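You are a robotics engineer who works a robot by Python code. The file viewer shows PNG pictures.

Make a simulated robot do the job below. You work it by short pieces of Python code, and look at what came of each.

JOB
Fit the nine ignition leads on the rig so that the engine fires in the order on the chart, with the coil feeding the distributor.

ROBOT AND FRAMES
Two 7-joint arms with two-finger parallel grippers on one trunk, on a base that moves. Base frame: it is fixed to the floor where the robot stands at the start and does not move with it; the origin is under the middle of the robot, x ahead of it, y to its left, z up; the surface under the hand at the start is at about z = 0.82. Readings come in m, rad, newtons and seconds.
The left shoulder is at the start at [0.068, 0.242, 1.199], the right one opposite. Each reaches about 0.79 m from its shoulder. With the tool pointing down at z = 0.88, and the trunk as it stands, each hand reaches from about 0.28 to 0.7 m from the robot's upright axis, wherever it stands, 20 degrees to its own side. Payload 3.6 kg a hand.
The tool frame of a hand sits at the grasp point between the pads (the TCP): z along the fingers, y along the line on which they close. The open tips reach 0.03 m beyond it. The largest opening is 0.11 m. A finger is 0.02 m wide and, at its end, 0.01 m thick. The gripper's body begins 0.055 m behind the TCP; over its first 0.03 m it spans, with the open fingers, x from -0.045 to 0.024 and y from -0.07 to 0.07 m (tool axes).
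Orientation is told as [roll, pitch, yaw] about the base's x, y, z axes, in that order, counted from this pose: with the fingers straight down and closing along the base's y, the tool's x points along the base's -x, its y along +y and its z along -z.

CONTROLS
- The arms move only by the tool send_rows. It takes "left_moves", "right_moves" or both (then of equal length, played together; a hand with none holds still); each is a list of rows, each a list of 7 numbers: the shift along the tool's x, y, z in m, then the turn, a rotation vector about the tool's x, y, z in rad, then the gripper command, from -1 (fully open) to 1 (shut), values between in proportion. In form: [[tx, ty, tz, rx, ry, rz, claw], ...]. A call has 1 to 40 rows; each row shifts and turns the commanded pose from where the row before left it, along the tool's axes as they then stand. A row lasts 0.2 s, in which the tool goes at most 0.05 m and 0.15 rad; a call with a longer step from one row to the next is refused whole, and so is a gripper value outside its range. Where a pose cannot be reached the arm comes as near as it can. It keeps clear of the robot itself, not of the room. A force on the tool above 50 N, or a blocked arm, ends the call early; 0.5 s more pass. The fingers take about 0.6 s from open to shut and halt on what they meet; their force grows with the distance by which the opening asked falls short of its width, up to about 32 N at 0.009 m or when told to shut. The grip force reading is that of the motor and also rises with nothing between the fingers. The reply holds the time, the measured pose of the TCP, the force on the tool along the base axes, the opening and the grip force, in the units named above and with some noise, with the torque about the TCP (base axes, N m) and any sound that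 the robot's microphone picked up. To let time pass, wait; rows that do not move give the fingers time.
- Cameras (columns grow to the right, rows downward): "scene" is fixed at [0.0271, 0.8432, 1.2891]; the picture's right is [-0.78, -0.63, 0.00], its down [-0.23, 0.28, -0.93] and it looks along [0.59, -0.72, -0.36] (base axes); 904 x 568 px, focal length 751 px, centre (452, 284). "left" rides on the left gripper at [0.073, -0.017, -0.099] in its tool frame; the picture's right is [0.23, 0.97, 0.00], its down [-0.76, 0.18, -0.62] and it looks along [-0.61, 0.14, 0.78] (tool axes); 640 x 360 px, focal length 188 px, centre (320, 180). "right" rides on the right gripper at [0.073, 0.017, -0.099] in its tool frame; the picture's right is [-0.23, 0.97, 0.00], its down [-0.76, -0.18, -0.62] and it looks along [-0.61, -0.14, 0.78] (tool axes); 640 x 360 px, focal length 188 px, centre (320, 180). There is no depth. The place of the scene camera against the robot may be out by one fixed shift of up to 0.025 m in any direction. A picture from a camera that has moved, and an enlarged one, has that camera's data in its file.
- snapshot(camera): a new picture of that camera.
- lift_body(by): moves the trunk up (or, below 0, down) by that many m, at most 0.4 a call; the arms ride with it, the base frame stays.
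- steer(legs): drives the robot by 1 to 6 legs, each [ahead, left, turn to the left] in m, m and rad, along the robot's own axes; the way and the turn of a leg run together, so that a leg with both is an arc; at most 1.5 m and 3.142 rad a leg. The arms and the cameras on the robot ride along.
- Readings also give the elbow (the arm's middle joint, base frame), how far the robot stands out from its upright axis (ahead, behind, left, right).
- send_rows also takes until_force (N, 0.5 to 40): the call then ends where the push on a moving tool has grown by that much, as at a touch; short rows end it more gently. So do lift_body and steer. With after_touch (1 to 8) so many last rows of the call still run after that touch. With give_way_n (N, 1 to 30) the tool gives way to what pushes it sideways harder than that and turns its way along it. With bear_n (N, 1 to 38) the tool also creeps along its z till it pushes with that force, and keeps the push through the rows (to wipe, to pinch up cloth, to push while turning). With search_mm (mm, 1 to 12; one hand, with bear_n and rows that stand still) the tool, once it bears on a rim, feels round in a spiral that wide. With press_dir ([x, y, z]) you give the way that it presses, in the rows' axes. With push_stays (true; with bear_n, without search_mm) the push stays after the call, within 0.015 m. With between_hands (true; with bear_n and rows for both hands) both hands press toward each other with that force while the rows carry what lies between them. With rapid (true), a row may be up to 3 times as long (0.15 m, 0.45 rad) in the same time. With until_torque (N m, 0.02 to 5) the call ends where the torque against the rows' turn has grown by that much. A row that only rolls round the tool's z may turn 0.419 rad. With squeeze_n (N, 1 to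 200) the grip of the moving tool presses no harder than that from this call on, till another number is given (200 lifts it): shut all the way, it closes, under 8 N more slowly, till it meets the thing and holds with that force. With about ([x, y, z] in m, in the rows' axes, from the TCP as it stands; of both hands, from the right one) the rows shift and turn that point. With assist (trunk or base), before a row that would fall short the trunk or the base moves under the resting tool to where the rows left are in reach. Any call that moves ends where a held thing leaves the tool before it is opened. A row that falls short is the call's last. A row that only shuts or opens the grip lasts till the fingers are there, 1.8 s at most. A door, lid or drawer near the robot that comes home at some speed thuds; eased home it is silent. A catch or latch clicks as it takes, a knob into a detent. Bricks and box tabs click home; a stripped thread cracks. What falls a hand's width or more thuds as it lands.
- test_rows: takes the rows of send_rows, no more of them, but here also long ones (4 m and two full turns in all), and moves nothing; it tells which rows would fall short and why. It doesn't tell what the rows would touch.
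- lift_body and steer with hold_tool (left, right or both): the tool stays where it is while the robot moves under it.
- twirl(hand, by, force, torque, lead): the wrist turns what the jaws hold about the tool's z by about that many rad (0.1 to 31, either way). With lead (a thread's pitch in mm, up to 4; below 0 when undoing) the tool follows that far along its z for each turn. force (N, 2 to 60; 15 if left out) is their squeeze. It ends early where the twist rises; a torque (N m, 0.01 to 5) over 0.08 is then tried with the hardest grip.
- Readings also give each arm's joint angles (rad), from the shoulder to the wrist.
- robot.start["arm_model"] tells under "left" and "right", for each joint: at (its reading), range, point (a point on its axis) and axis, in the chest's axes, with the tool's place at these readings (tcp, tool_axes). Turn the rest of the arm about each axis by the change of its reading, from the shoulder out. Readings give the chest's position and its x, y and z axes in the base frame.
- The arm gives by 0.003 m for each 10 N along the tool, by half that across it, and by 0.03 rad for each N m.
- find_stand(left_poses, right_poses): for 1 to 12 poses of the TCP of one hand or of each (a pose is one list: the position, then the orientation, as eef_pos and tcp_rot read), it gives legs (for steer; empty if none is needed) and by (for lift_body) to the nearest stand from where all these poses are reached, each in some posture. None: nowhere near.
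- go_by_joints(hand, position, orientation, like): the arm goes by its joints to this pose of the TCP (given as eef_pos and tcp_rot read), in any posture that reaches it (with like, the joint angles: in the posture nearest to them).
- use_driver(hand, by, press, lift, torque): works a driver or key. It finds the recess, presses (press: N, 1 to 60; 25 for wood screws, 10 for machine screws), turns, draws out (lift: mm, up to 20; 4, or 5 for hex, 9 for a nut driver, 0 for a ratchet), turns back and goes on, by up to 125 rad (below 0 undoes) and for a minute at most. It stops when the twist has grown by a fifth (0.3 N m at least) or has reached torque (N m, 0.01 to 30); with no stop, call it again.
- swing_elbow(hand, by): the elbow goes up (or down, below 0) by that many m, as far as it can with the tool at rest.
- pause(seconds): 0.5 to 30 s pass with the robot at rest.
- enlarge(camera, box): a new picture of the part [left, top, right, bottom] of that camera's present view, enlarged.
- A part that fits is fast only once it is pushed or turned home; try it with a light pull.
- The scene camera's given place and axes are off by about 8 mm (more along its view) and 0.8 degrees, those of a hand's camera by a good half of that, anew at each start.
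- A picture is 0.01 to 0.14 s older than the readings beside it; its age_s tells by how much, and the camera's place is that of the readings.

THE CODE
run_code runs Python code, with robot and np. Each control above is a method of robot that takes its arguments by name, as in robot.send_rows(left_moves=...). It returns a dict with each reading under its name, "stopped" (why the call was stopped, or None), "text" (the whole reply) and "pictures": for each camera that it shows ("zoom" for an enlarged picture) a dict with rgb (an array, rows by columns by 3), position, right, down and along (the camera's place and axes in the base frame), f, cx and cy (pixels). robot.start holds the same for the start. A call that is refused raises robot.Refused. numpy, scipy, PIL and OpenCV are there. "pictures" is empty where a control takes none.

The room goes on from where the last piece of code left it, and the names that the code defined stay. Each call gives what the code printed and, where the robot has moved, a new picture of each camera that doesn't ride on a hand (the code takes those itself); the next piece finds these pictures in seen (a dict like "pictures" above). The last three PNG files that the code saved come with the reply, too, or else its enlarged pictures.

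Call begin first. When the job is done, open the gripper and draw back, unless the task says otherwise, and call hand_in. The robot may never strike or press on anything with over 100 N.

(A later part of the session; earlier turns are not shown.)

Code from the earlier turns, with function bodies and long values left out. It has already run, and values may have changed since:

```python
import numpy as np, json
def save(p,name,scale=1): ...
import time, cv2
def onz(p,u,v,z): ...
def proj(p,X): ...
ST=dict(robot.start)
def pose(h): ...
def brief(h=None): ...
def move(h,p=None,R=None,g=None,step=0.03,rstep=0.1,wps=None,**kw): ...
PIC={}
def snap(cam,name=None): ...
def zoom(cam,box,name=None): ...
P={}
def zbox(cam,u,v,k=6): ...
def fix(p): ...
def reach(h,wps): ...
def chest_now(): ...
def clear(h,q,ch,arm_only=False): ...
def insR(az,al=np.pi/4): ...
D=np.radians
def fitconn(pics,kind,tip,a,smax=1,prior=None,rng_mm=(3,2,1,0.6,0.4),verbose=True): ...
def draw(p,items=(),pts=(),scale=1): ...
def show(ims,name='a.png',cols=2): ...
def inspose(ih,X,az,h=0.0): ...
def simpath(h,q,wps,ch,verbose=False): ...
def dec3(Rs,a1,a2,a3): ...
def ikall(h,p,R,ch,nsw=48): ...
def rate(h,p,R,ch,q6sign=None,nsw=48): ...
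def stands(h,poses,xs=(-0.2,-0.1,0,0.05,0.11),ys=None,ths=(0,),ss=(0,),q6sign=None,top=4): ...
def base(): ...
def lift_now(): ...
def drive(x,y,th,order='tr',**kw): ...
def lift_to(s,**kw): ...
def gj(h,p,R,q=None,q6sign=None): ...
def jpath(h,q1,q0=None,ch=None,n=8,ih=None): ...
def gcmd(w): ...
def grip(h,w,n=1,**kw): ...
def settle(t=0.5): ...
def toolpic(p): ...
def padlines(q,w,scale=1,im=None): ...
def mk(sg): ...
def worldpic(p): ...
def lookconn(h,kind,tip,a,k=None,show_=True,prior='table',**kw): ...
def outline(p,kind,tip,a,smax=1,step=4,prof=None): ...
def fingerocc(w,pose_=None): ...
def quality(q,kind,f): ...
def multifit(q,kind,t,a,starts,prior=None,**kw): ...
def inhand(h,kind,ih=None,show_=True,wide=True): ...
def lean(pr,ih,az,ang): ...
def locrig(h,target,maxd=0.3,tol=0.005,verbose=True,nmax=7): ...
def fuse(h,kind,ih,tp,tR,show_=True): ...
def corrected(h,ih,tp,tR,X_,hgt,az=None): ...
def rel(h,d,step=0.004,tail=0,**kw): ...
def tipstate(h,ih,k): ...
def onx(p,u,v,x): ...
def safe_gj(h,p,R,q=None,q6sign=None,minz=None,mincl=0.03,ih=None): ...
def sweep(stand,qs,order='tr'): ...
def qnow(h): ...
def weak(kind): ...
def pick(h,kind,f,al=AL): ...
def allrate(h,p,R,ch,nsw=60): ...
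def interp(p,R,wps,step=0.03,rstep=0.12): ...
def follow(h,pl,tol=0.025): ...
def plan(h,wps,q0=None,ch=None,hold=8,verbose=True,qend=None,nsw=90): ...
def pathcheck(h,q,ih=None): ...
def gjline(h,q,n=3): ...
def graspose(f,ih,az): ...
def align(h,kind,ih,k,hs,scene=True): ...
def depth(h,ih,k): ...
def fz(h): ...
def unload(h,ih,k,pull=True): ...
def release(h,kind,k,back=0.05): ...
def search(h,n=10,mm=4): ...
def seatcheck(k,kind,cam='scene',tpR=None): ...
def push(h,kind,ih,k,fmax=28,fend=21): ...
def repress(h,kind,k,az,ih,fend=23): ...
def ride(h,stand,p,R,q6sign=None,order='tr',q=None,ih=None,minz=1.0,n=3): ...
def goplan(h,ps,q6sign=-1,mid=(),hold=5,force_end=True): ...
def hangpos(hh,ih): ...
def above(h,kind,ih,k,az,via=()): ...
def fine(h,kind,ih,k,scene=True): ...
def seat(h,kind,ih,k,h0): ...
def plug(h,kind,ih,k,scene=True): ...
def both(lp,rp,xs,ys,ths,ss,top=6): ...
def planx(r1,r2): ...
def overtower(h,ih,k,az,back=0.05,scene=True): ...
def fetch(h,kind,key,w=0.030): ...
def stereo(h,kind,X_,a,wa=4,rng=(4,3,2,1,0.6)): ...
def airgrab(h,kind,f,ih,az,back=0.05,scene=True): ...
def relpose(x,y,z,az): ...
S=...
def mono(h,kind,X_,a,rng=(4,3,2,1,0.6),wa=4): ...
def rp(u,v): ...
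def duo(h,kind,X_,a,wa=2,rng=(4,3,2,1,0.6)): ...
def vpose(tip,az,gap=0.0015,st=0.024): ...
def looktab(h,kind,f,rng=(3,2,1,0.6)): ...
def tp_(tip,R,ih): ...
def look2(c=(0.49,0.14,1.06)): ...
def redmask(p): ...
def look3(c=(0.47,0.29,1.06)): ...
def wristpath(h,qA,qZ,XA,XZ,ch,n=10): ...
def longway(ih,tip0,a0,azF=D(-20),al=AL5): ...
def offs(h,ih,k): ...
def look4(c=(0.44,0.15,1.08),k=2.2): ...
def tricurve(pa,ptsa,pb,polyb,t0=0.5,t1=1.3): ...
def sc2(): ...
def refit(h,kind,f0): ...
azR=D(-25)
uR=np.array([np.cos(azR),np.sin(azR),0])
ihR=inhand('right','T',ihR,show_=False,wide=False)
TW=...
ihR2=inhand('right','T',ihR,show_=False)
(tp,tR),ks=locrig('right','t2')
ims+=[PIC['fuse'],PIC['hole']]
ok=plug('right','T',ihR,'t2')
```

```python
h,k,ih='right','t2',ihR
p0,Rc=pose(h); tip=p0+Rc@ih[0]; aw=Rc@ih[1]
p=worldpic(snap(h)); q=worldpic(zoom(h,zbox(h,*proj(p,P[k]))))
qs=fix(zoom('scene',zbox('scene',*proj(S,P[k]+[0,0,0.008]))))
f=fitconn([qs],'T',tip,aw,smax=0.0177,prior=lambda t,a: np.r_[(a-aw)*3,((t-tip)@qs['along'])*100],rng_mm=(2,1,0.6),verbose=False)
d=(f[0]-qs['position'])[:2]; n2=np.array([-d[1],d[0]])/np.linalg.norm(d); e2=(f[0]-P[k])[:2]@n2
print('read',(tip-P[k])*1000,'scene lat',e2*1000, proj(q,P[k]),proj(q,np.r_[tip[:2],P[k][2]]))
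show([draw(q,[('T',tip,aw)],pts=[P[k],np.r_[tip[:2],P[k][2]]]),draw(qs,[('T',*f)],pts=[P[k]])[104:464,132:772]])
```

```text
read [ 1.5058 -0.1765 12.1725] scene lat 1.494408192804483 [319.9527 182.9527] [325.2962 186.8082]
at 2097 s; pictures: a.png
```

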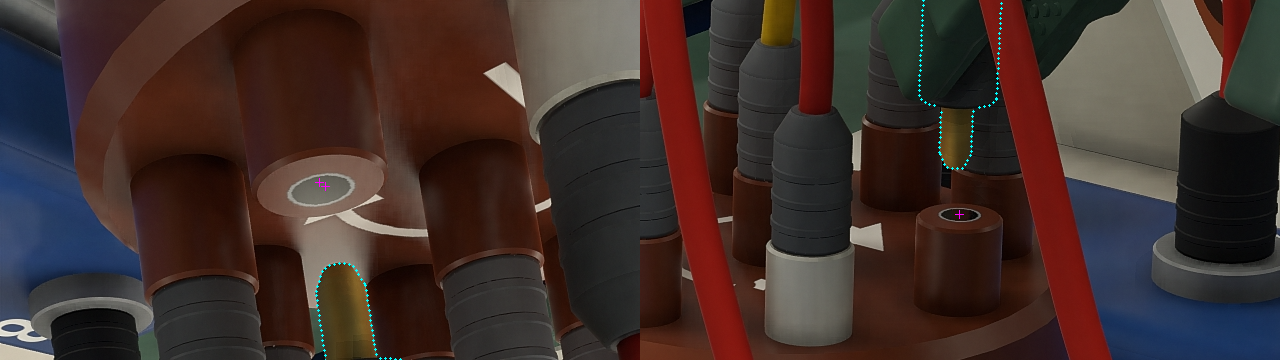

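```python
H=onz(q,321,189,P[k][2]); d=(H-q['position'])[:2]; n1=np.array([-d[1],d[0]])/np.linalg.norm(d); e1=(tip-H)[:2]@n1
A=np.vstack([n1/0.3,n2/0.25,np.eye(2)/1.2]); b=np.r_[e1/0.3,e2/0.25,(tip-P[k])[:2]/1.2]; e=np.linalg.lstsq(A,b,rcond=None)[0]; print(e1,e)
ok=False
if np.linalg.norm(e)<0.003:
    rel(h,[-e[0],-e[1],-0.0075],step=0.003); settle()
    ok=seat(h,'T',ih,k,0.0045); print(ok)
    if ok: unload(h,ih,k); release(h,'T',k,back=0.035)
brief('right'); show([draw(snap('right')),sc2()])
```

```text
0.0006345702474059195 [ 0.002  -0.0004]
tip-hole [ 1.1  0.2 -2.9] F [0.9, -0.6, 2.8] T [0.04, -0.07, -0.01] w 0.0144
   d 9.4 F [0.7, 1.2, 6.6]
   d 10.6 F [-1.1, 1.8, 10.3]
   d 11.0 F [1.0, 1.3, 13.4]
  >> heard: snap
   d 13.4 F [1.2, 1.5, 13.8]
   d 13.4 F [-0.6, 0.0, 19.8]
snap True
True
tip-hole [ -0.4   0.2 -14.4] F [-2.2, 0.4, -4.4] T [0.04, 0.14, -0.01] w 0.0144
right t 2111.6 p [0.4963 0.0892 1.0261] rpy [-0.027 -0.791 -0.419] F [0.1, 0.0, -0.9] w 0.0245 gf 0.1 q [1.627, 0.038, -2.115, 1.487, 1.306, -1.597, 2.559] stop None
at 2112 s; pictures: scene, a.png
```

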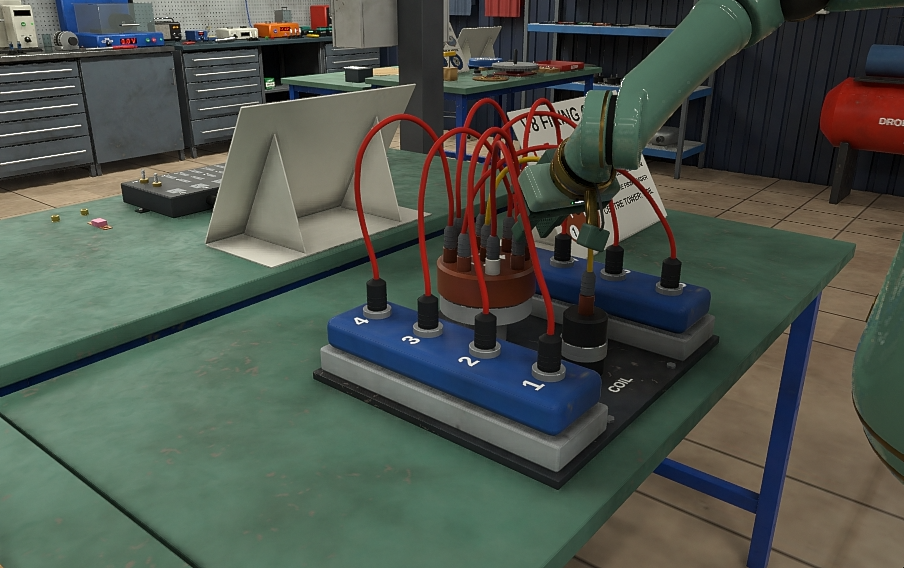

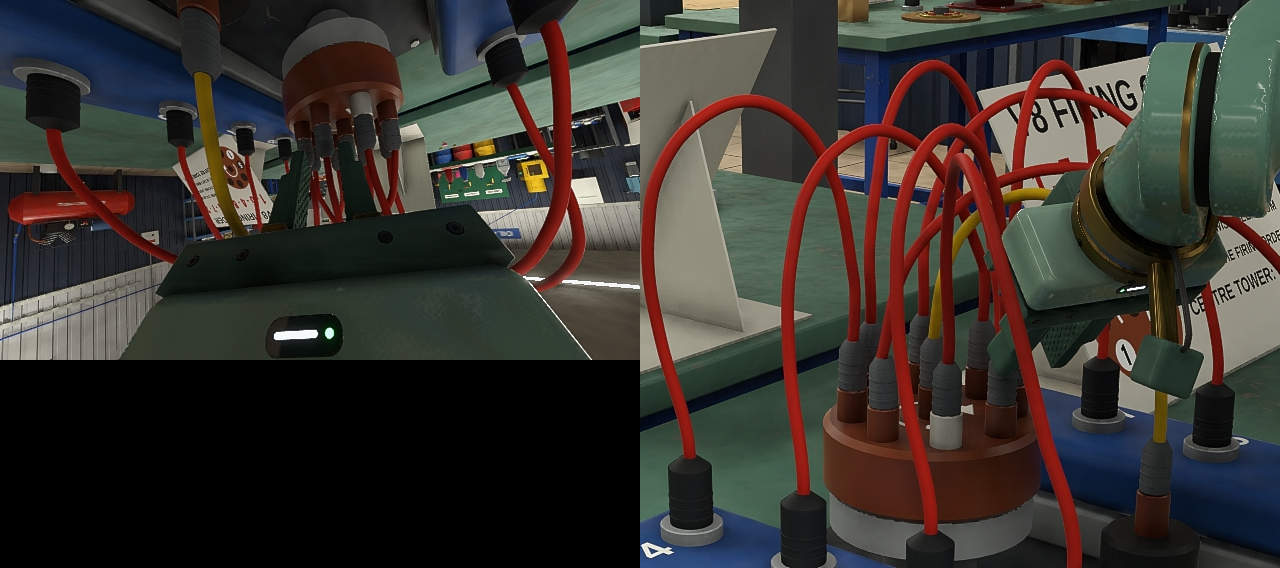

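```python
p0,Rc=pose('right'); r=rel('right',-0.03*Rc[:,2]+[0,-0.002,0],step=0.004,until_force=3); settle(); brief('right')
im=seatcheck('t2','T')
p=worldpic(snap('right')); q=zoom('right',zbox('right',*proj(p,P['t2']+[0,0,0.01]),5))
show([im,np.ascontiguousarray(draw(q)[::-1,::-1])])
```

```text
right t 2114.1 p [0.4774 0.0978 1.0469] rpy [-0.027 -0.791 -0.419] F [-0.3, 0.7, 0.2] w 0.0245 gf 0.1 q [1.681, 0.044, -2.096, 1.592, 1.377, -1.684, 2.634] stop None
t2 scene gap mm -0.0 quality 0.87
at 2114 s; pictures: scene, a.png
```

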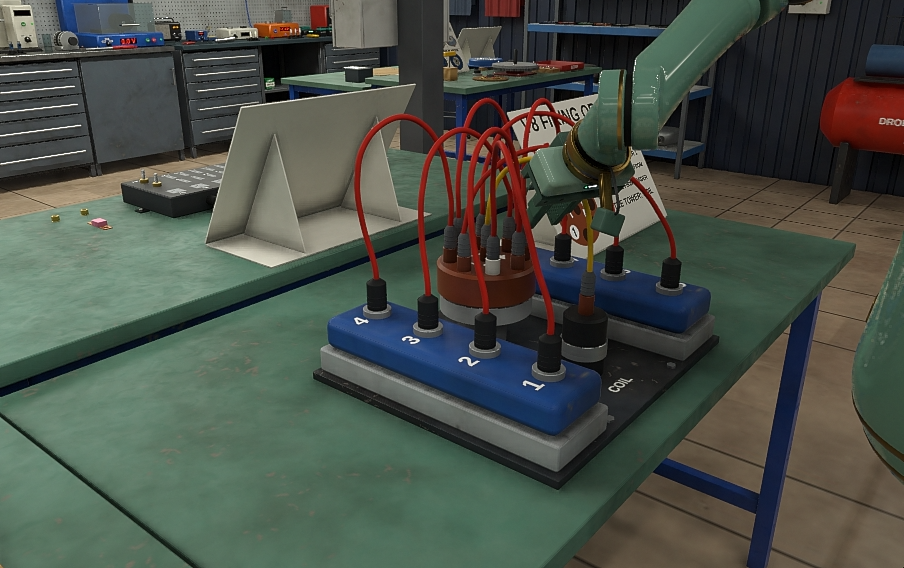

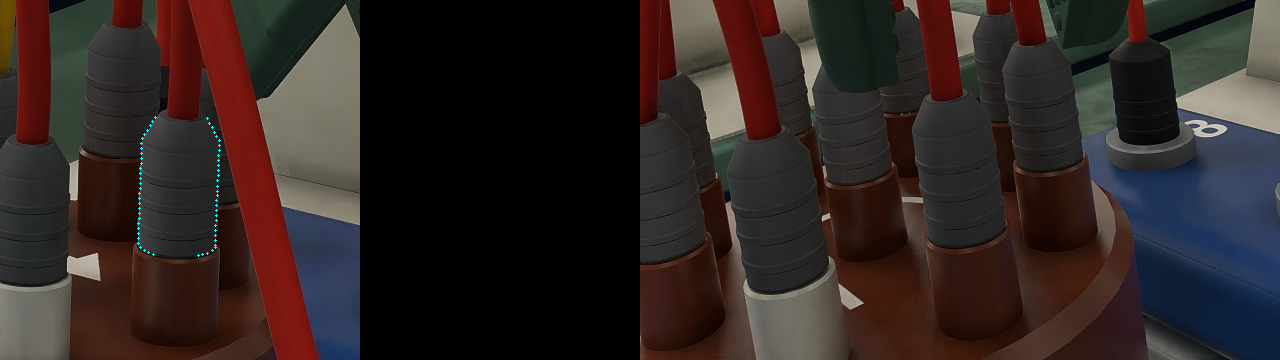

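```python
p0,Rc=pose('right')
wps=[(np.array([0.43,0.105,1.10]),insR(D(-18))),(np.array([0.37,0.09,1.19]),insR(D(0)))]
print(simpath('right',qnow('right'),wps,chest_now()))
if reach('right',wps):
    for w in wps:
        r=move('right',wps=[w],step=0.005,rstep=0.04,until_force=3); settle(); print(ST['right_contact_force'])
        if r['stopped']: break
brief('right')
ims=[seatcheck(k,'T') for k in('t1','t5','t4','t8','t6','t3','t7','t2','tc','coil')]
ims+=[seatcheck('w%d'%i,'B') for i in range(1,9)]
ims=[cv2.resize(i,(300,300)) for i in ims]
show(ims,cols=6)
```

```text
(array([ 1.9413,  0.3856, -1.8505,  2.2836,  1.472 , -1.773 ,  2.4569]), 0.0001, 0.23, (0.015, 'A1'))
[-0.2, -0.5, 0.5]
[-0.6, 0.6, 0.2]
right t 2123.7 p [0.3706 0.0907 1.1922] rpy [ 0.002 -0.786  0.001] F [-0.6, 0.6, 0.2] w 0.0245 gf 0.0 q [2.032, 0.361, -1.923, 2.29, 1.461, -1.679, 2.47] stop None
t1 scene gap mm -0.31 quality 0.94
t5 scene gap mm -0.2 quality 0.91
t4 scene gap mm -0.02 quality 0.75
t8 scene gap mm 0.02 quality 0.28
t6 scene gap mm -0.58 quality 0.57
t3 scene gap mm 0.05 quality 0.72
t7 scene gap mm -1.01 quality 0.26
t2 scene gap mm -0.04 quality 0.89
tc scene gap mm -0.51 quality 0.58
coil scene gap mm 0.25 quality 0.99
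w1 scene gap mm -0.09 quality 0.81
w2 scene gap mm -0.0 quality 0.91
w3 scene gap mm 0.05 quality 0.98
w4 scene gap mm -0.05 quality 1.0
w5 scene gap mm -0.07 quality 1.0
w6 scene gap mm 0.17 quality 0.99
w7 scene gap mm 0.29 quality 1.0
w8 scene gap mm 1.11 quality 0.24
at 2124 s; pictures: scene, a.png
```

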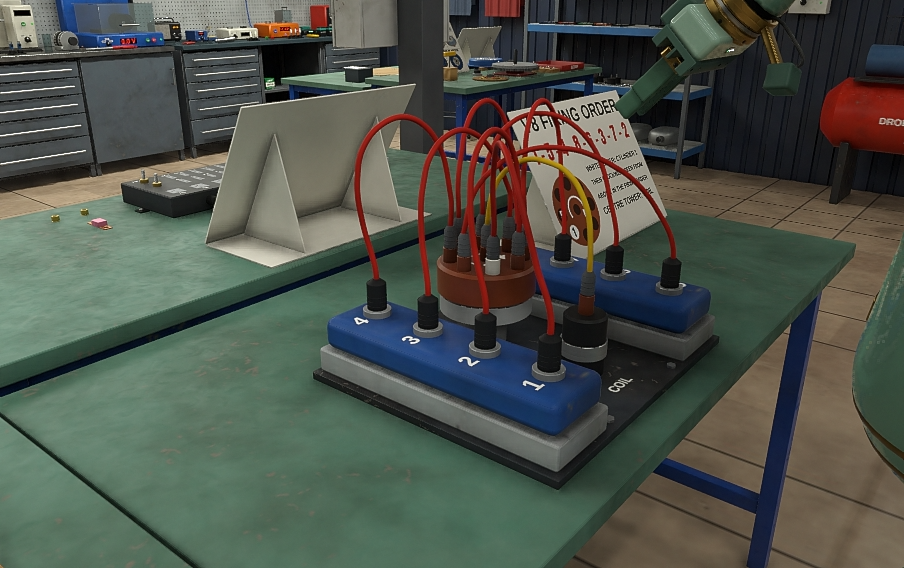

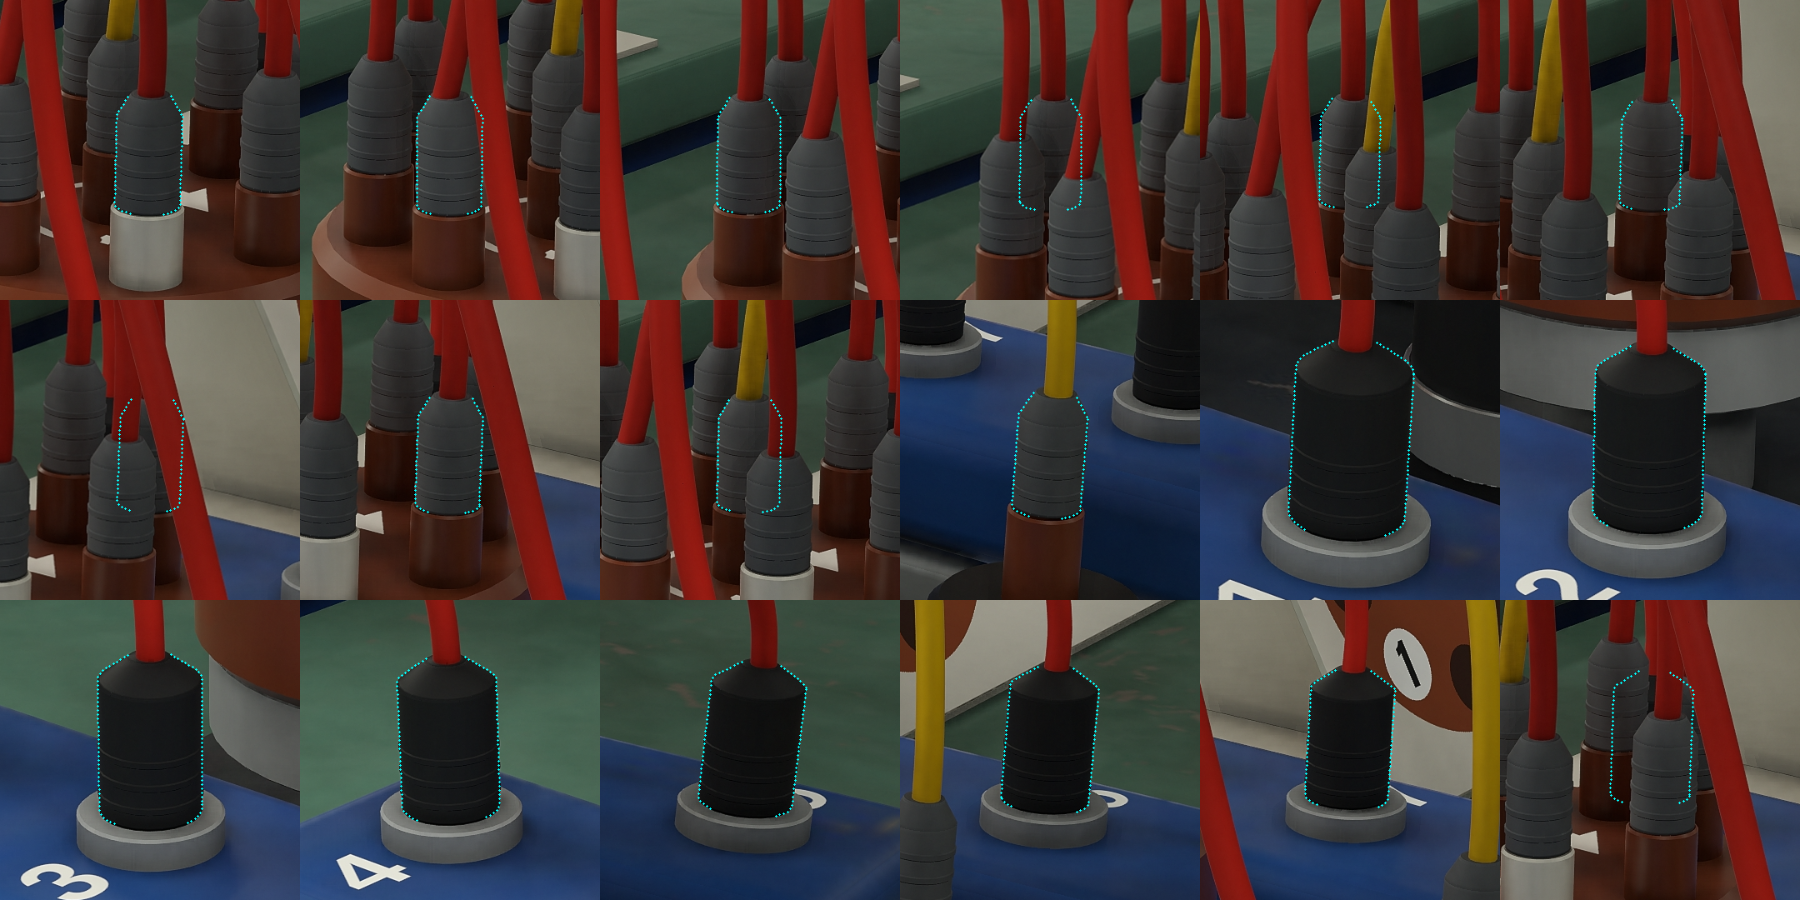

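```python
wps=[(np.array([0.33,0.0,1.25]),insR(D(30))),(np.array([0.38,-0.2,1.22]),insR(D(60))),(np.array([0.53,-0.21,1.04]),insR(D(65),D(55)))]
print(simpath('right',qnow('right'),wps,chest_now(),verbose=True))
if reach('right',wps):
    move('right',wps=wps,step=0.02); settle(); print(clear('right',qnow('right'),chest_now()))
    p=worldpic(snap('right')); rot=lambda q: np.ascontiguousarray(draw(q)[::-1,::-1])
    ims=[rot(p),rot(zoom('right',zbox('right',*proj(p,P['w8']+[0,0,0.015]),6))),rot(zoom('right',zbox('right',*proj(p,P['w7']+[0,0,0.015]),6))),rot(zoom('right',zbox('right',*proj(p,P['t3']+[0,0.02,0.01]),6)))]
    show(ims)
```

```text
[ 2.01  1.06 -1.71  2.5   1.54 -1.21  1.33] 0.0002 0.01 (0.187, 'A1')
    [ 1.75  1.4  -1.61  1.8   2.53 -1.27 -0.51] 0.0002 0.01 (0.187, 'A1')
    [ 1.2   0.69 -1.26  0.61  2.79 -1.47 -1.22] 0.0002 0.01 (0.171, 'A5b')
(array([ 1.2002,  0.6923, -1.264 ,  0.6098,  2.7878, -1.4709, -1.2212]), 0.0002, 0.01, (0.171, 'A5b'))
(0.098, 'A6b')
at 2131 s; pictures: scene, a.png
```

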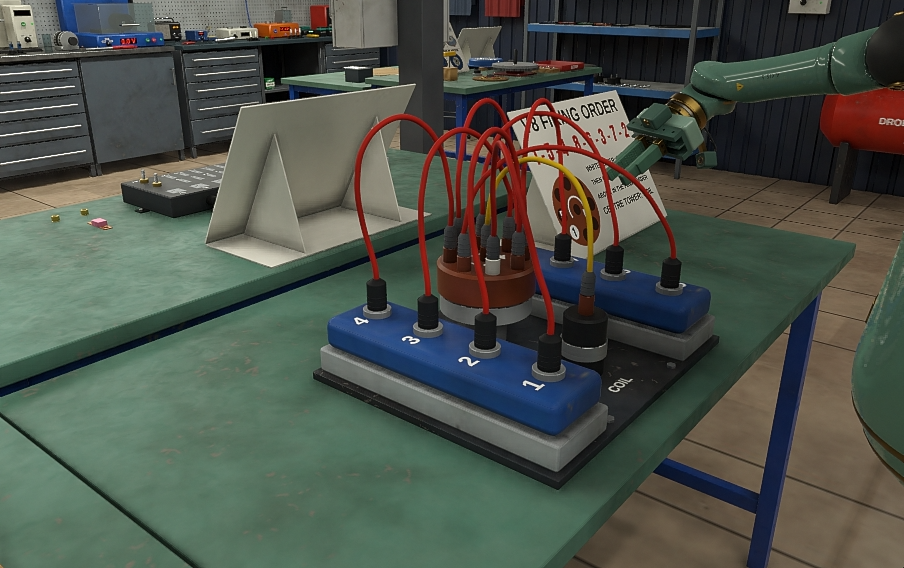

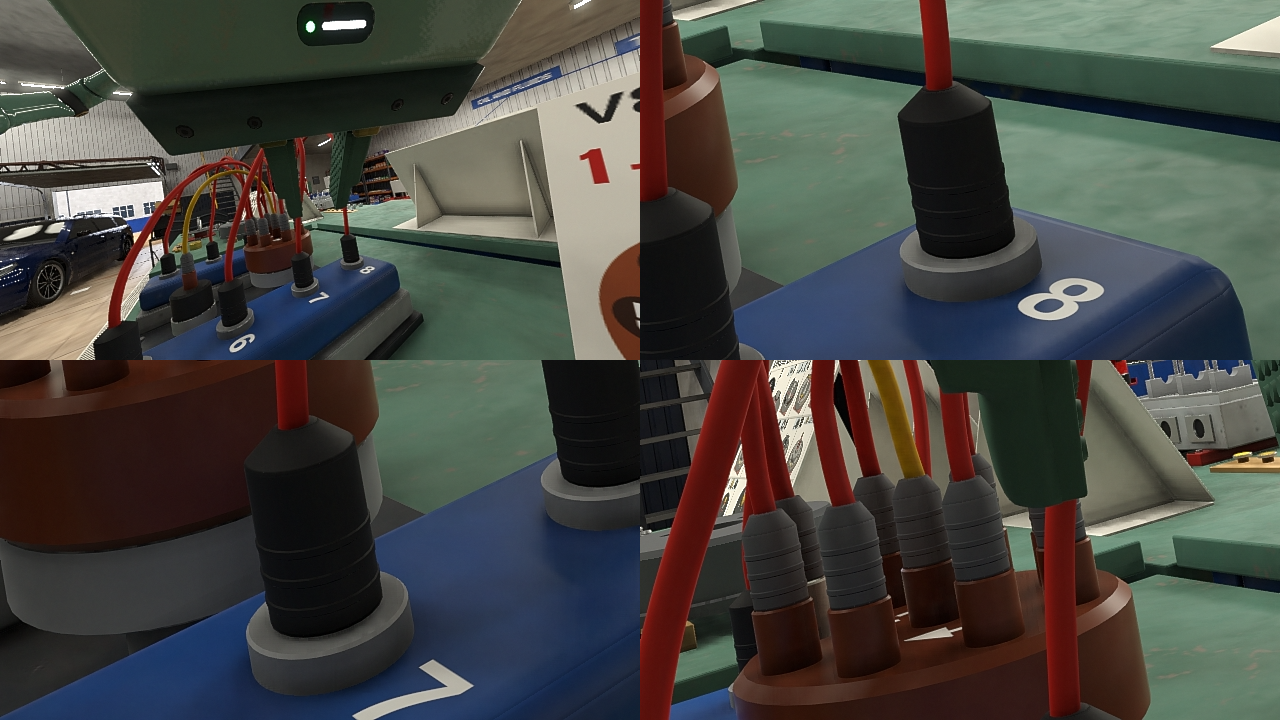

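```python
ims=[]
w=[(np.array([0.55,-0.19,1.10]),insR(D(62),D(55)))]
if reach('right',w):
    move('right',wps=w,step=0.02); settle(); p=worldpic(snap('right')); ims.append(rot(zoom('right',zbox('right',*proj(p,P['t6']+[0,0.01,0.01]),6))))
w=[(np.array([0.44,-0.2,1.26]),insR(D(50))),(np.array([0.42,-0.12,1.33]),insR(D(-5),D(50)))]
if reach('right',w):
    move('right',wps=w,step=0.025); settle(); p=worldpic(snap('right')); ims.append(rot(zoom('right',zbox('right',*proj(p,[0.72,-0.49,0.97]),3))))
w=[(np.array([0.47,0.06,1.33]),insR(D(0),D(8)))]
print(simpath('right',qnow('right'),w,chest_now()))
if reach('right',w):
    move('right',wps=w,step=0.025); settle(); p=worldpic(snap('right')); q=worldpic(zoom('right',zbox('right',*proj(p,[0.54,0.07,1.03]),2.2)))
    im=draw(q,scale=2); save({'rgb':np.ascontiguousarray(im[::-1,::-1])},'top.png') if False else None
    from PIL import Image; Image.fromarray(np.ascontiguousarray(im[::-1,::-1])).save('top.png')
show(ims)
```

```text
(array([ 1.9969,  0.2625, -1.5157,  1.2491,  2.5116, -2.1612,  1.6689]), 0.0001, 0.35, (0.262, 'A6b'))
at 2139 s; pictures: scene, top.png, a.png
```

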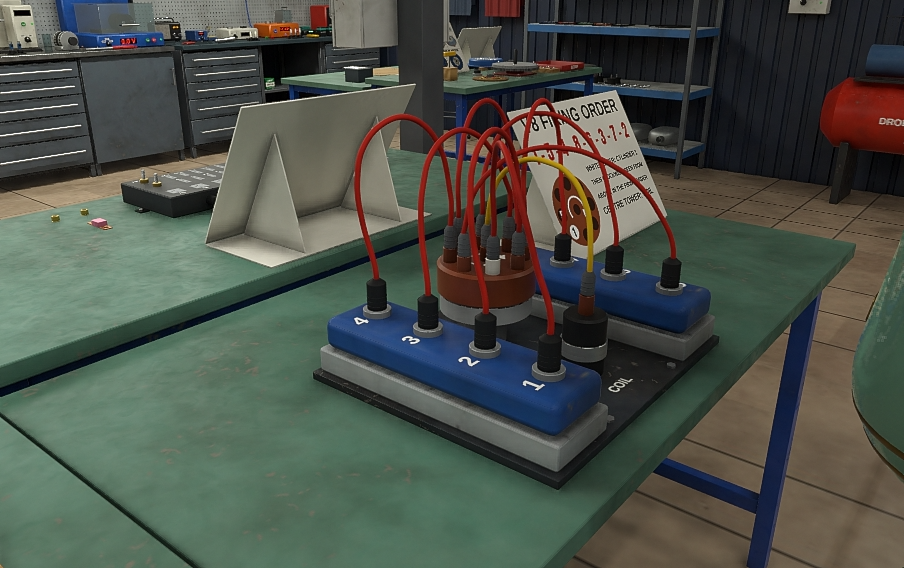

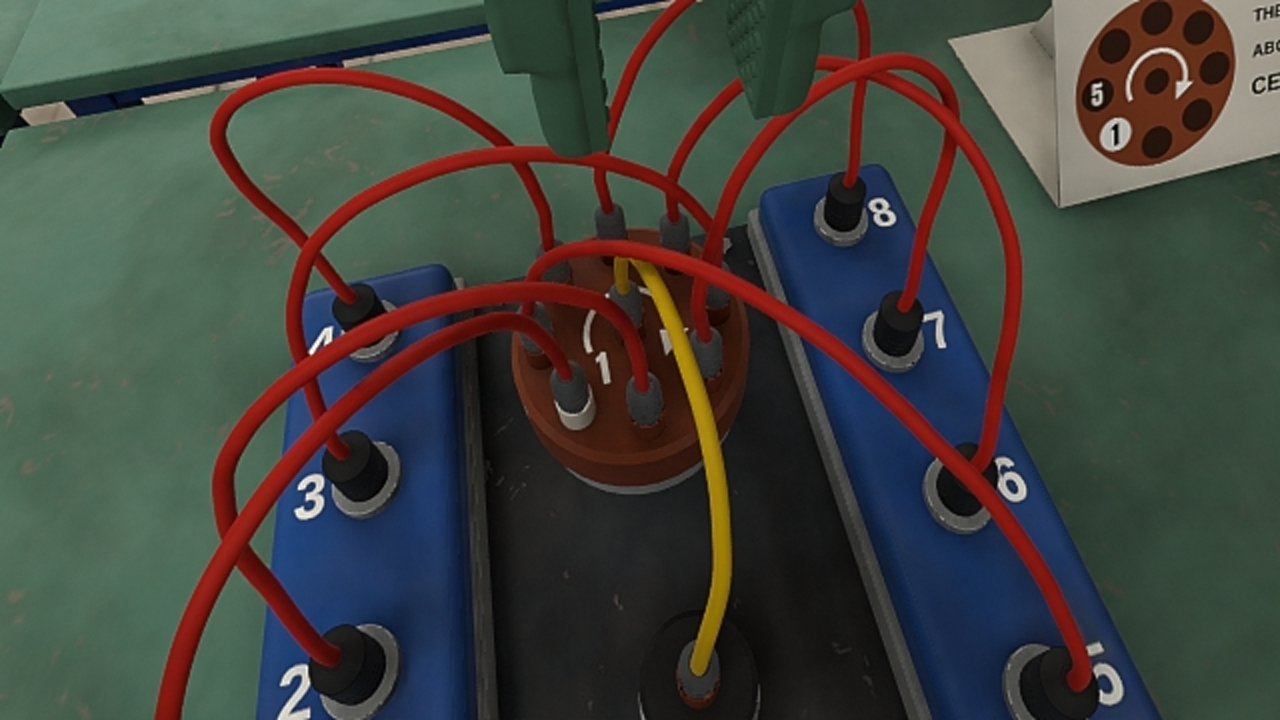

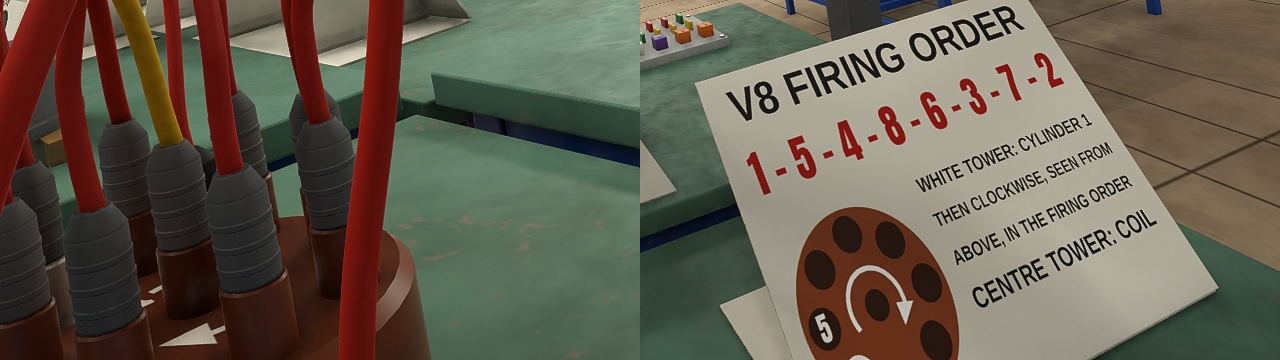

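```python
w=[(np.array([0.36,-0.14,1.36]),insR(D(20),D(40)))]
if reach('right',w): move('right',wps=w,step=0.03)
b=base(); print(sweep((-0.2,0.02,np.degrees(b[2])),{'left':qnow('left'),'right':qnow('right')}))
drive(-0.2,0.02,np.degrees(b[2]))
grip('left',0.11); grip('right',0.11)
settle(15); brief()
ims=[cv2.resize(seatcheck(k,'T'),(240,240)) for k in('t1','t5','t4','t8','t6','t3','t2','tc','coil')]+[cv2.resize(seatcheck('w%d'%i,'B'),(240,240)) for i in range(1,8)]
show(ims,cols=8)
```

```text
{'left': (0.121, 'scam'), 'right': (0.274, 'A6b')}
base [-0.2053  0.0199 -0.094 ] None
left t 2160.7 p [0.2806 0.266  1.447 ] rpy [ 0.008 -0.702 -0.79 ] F [0.5, -0.3, 0.4] w 0.11 gf 0.2 q [2.805, 1.005, -2.238, 1.696, 2.648, -1.412, 0.29] stop None
right t 2160.7 p [ 0.1952 -0.2942  1.3632] rpy [-0.006 -0.697  0.349] F [-0.3, -0.4, 0.5] w 0.11 gf 0.0 q [1.74, 1.208, -1.005, 2.115, 2.199, -1.822, 1.075] stop None
t1 scene gap mm -0.07 quality 0.88
t5 scene gap mm -0.22 quality 0.92
t4 scene gap mm -0.1 quality 0.73
t8 scene gap mm -0.45 quality 0.28
t6 scene gap mm -0.54 quality 0.57
t3 scene gap mm 0.06 quality 0.7
t2 scene gap mm -0.08 quality 0.85
tc scene gap mm -0.53 quality 0.57
coil scene gap mm 0.23 quality 1.0
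w1 scene gap mm -0.1 quality 0.81
w2 scene gap mm 0.01 quality 0.92
w3 scene gap mm 0.03 quality 0.98
w4 scene gap mm -0.02 quality 1.0
w5 scene gap mm -0.07 quality 1.0
w6 scene gap mm 0.18 quality 0.99
w7 scene gap mm 0.26 quality 1.0
at 2161 s; pictures: scene, a.png
```

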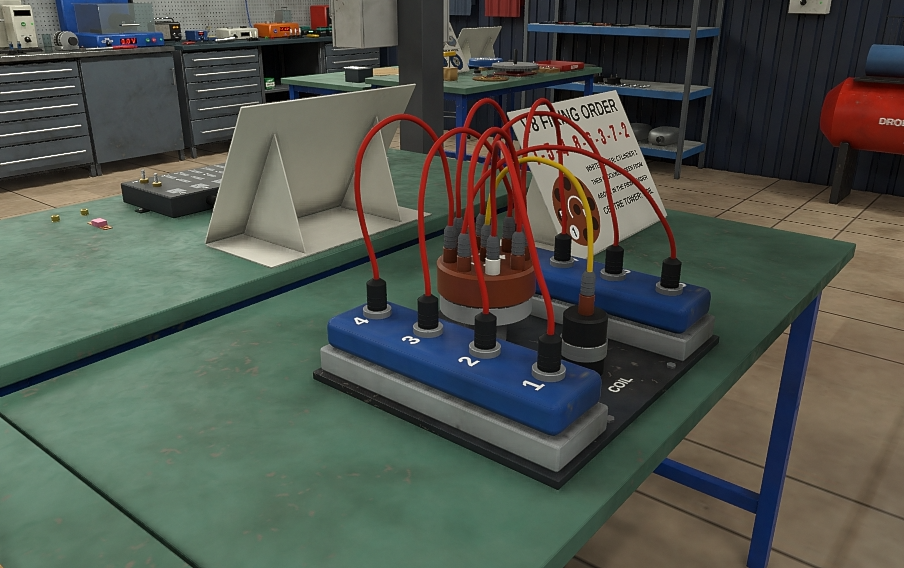

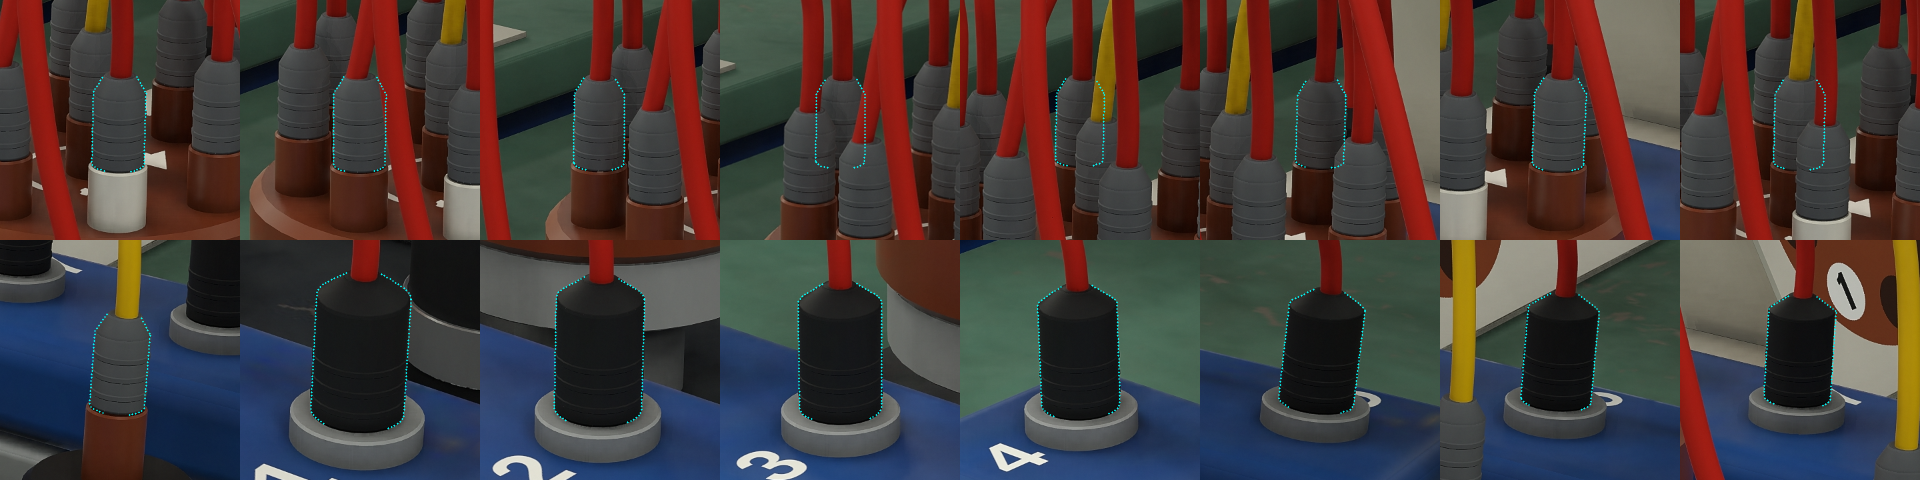

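Request:
hand_in()

```text
Handed in.
```

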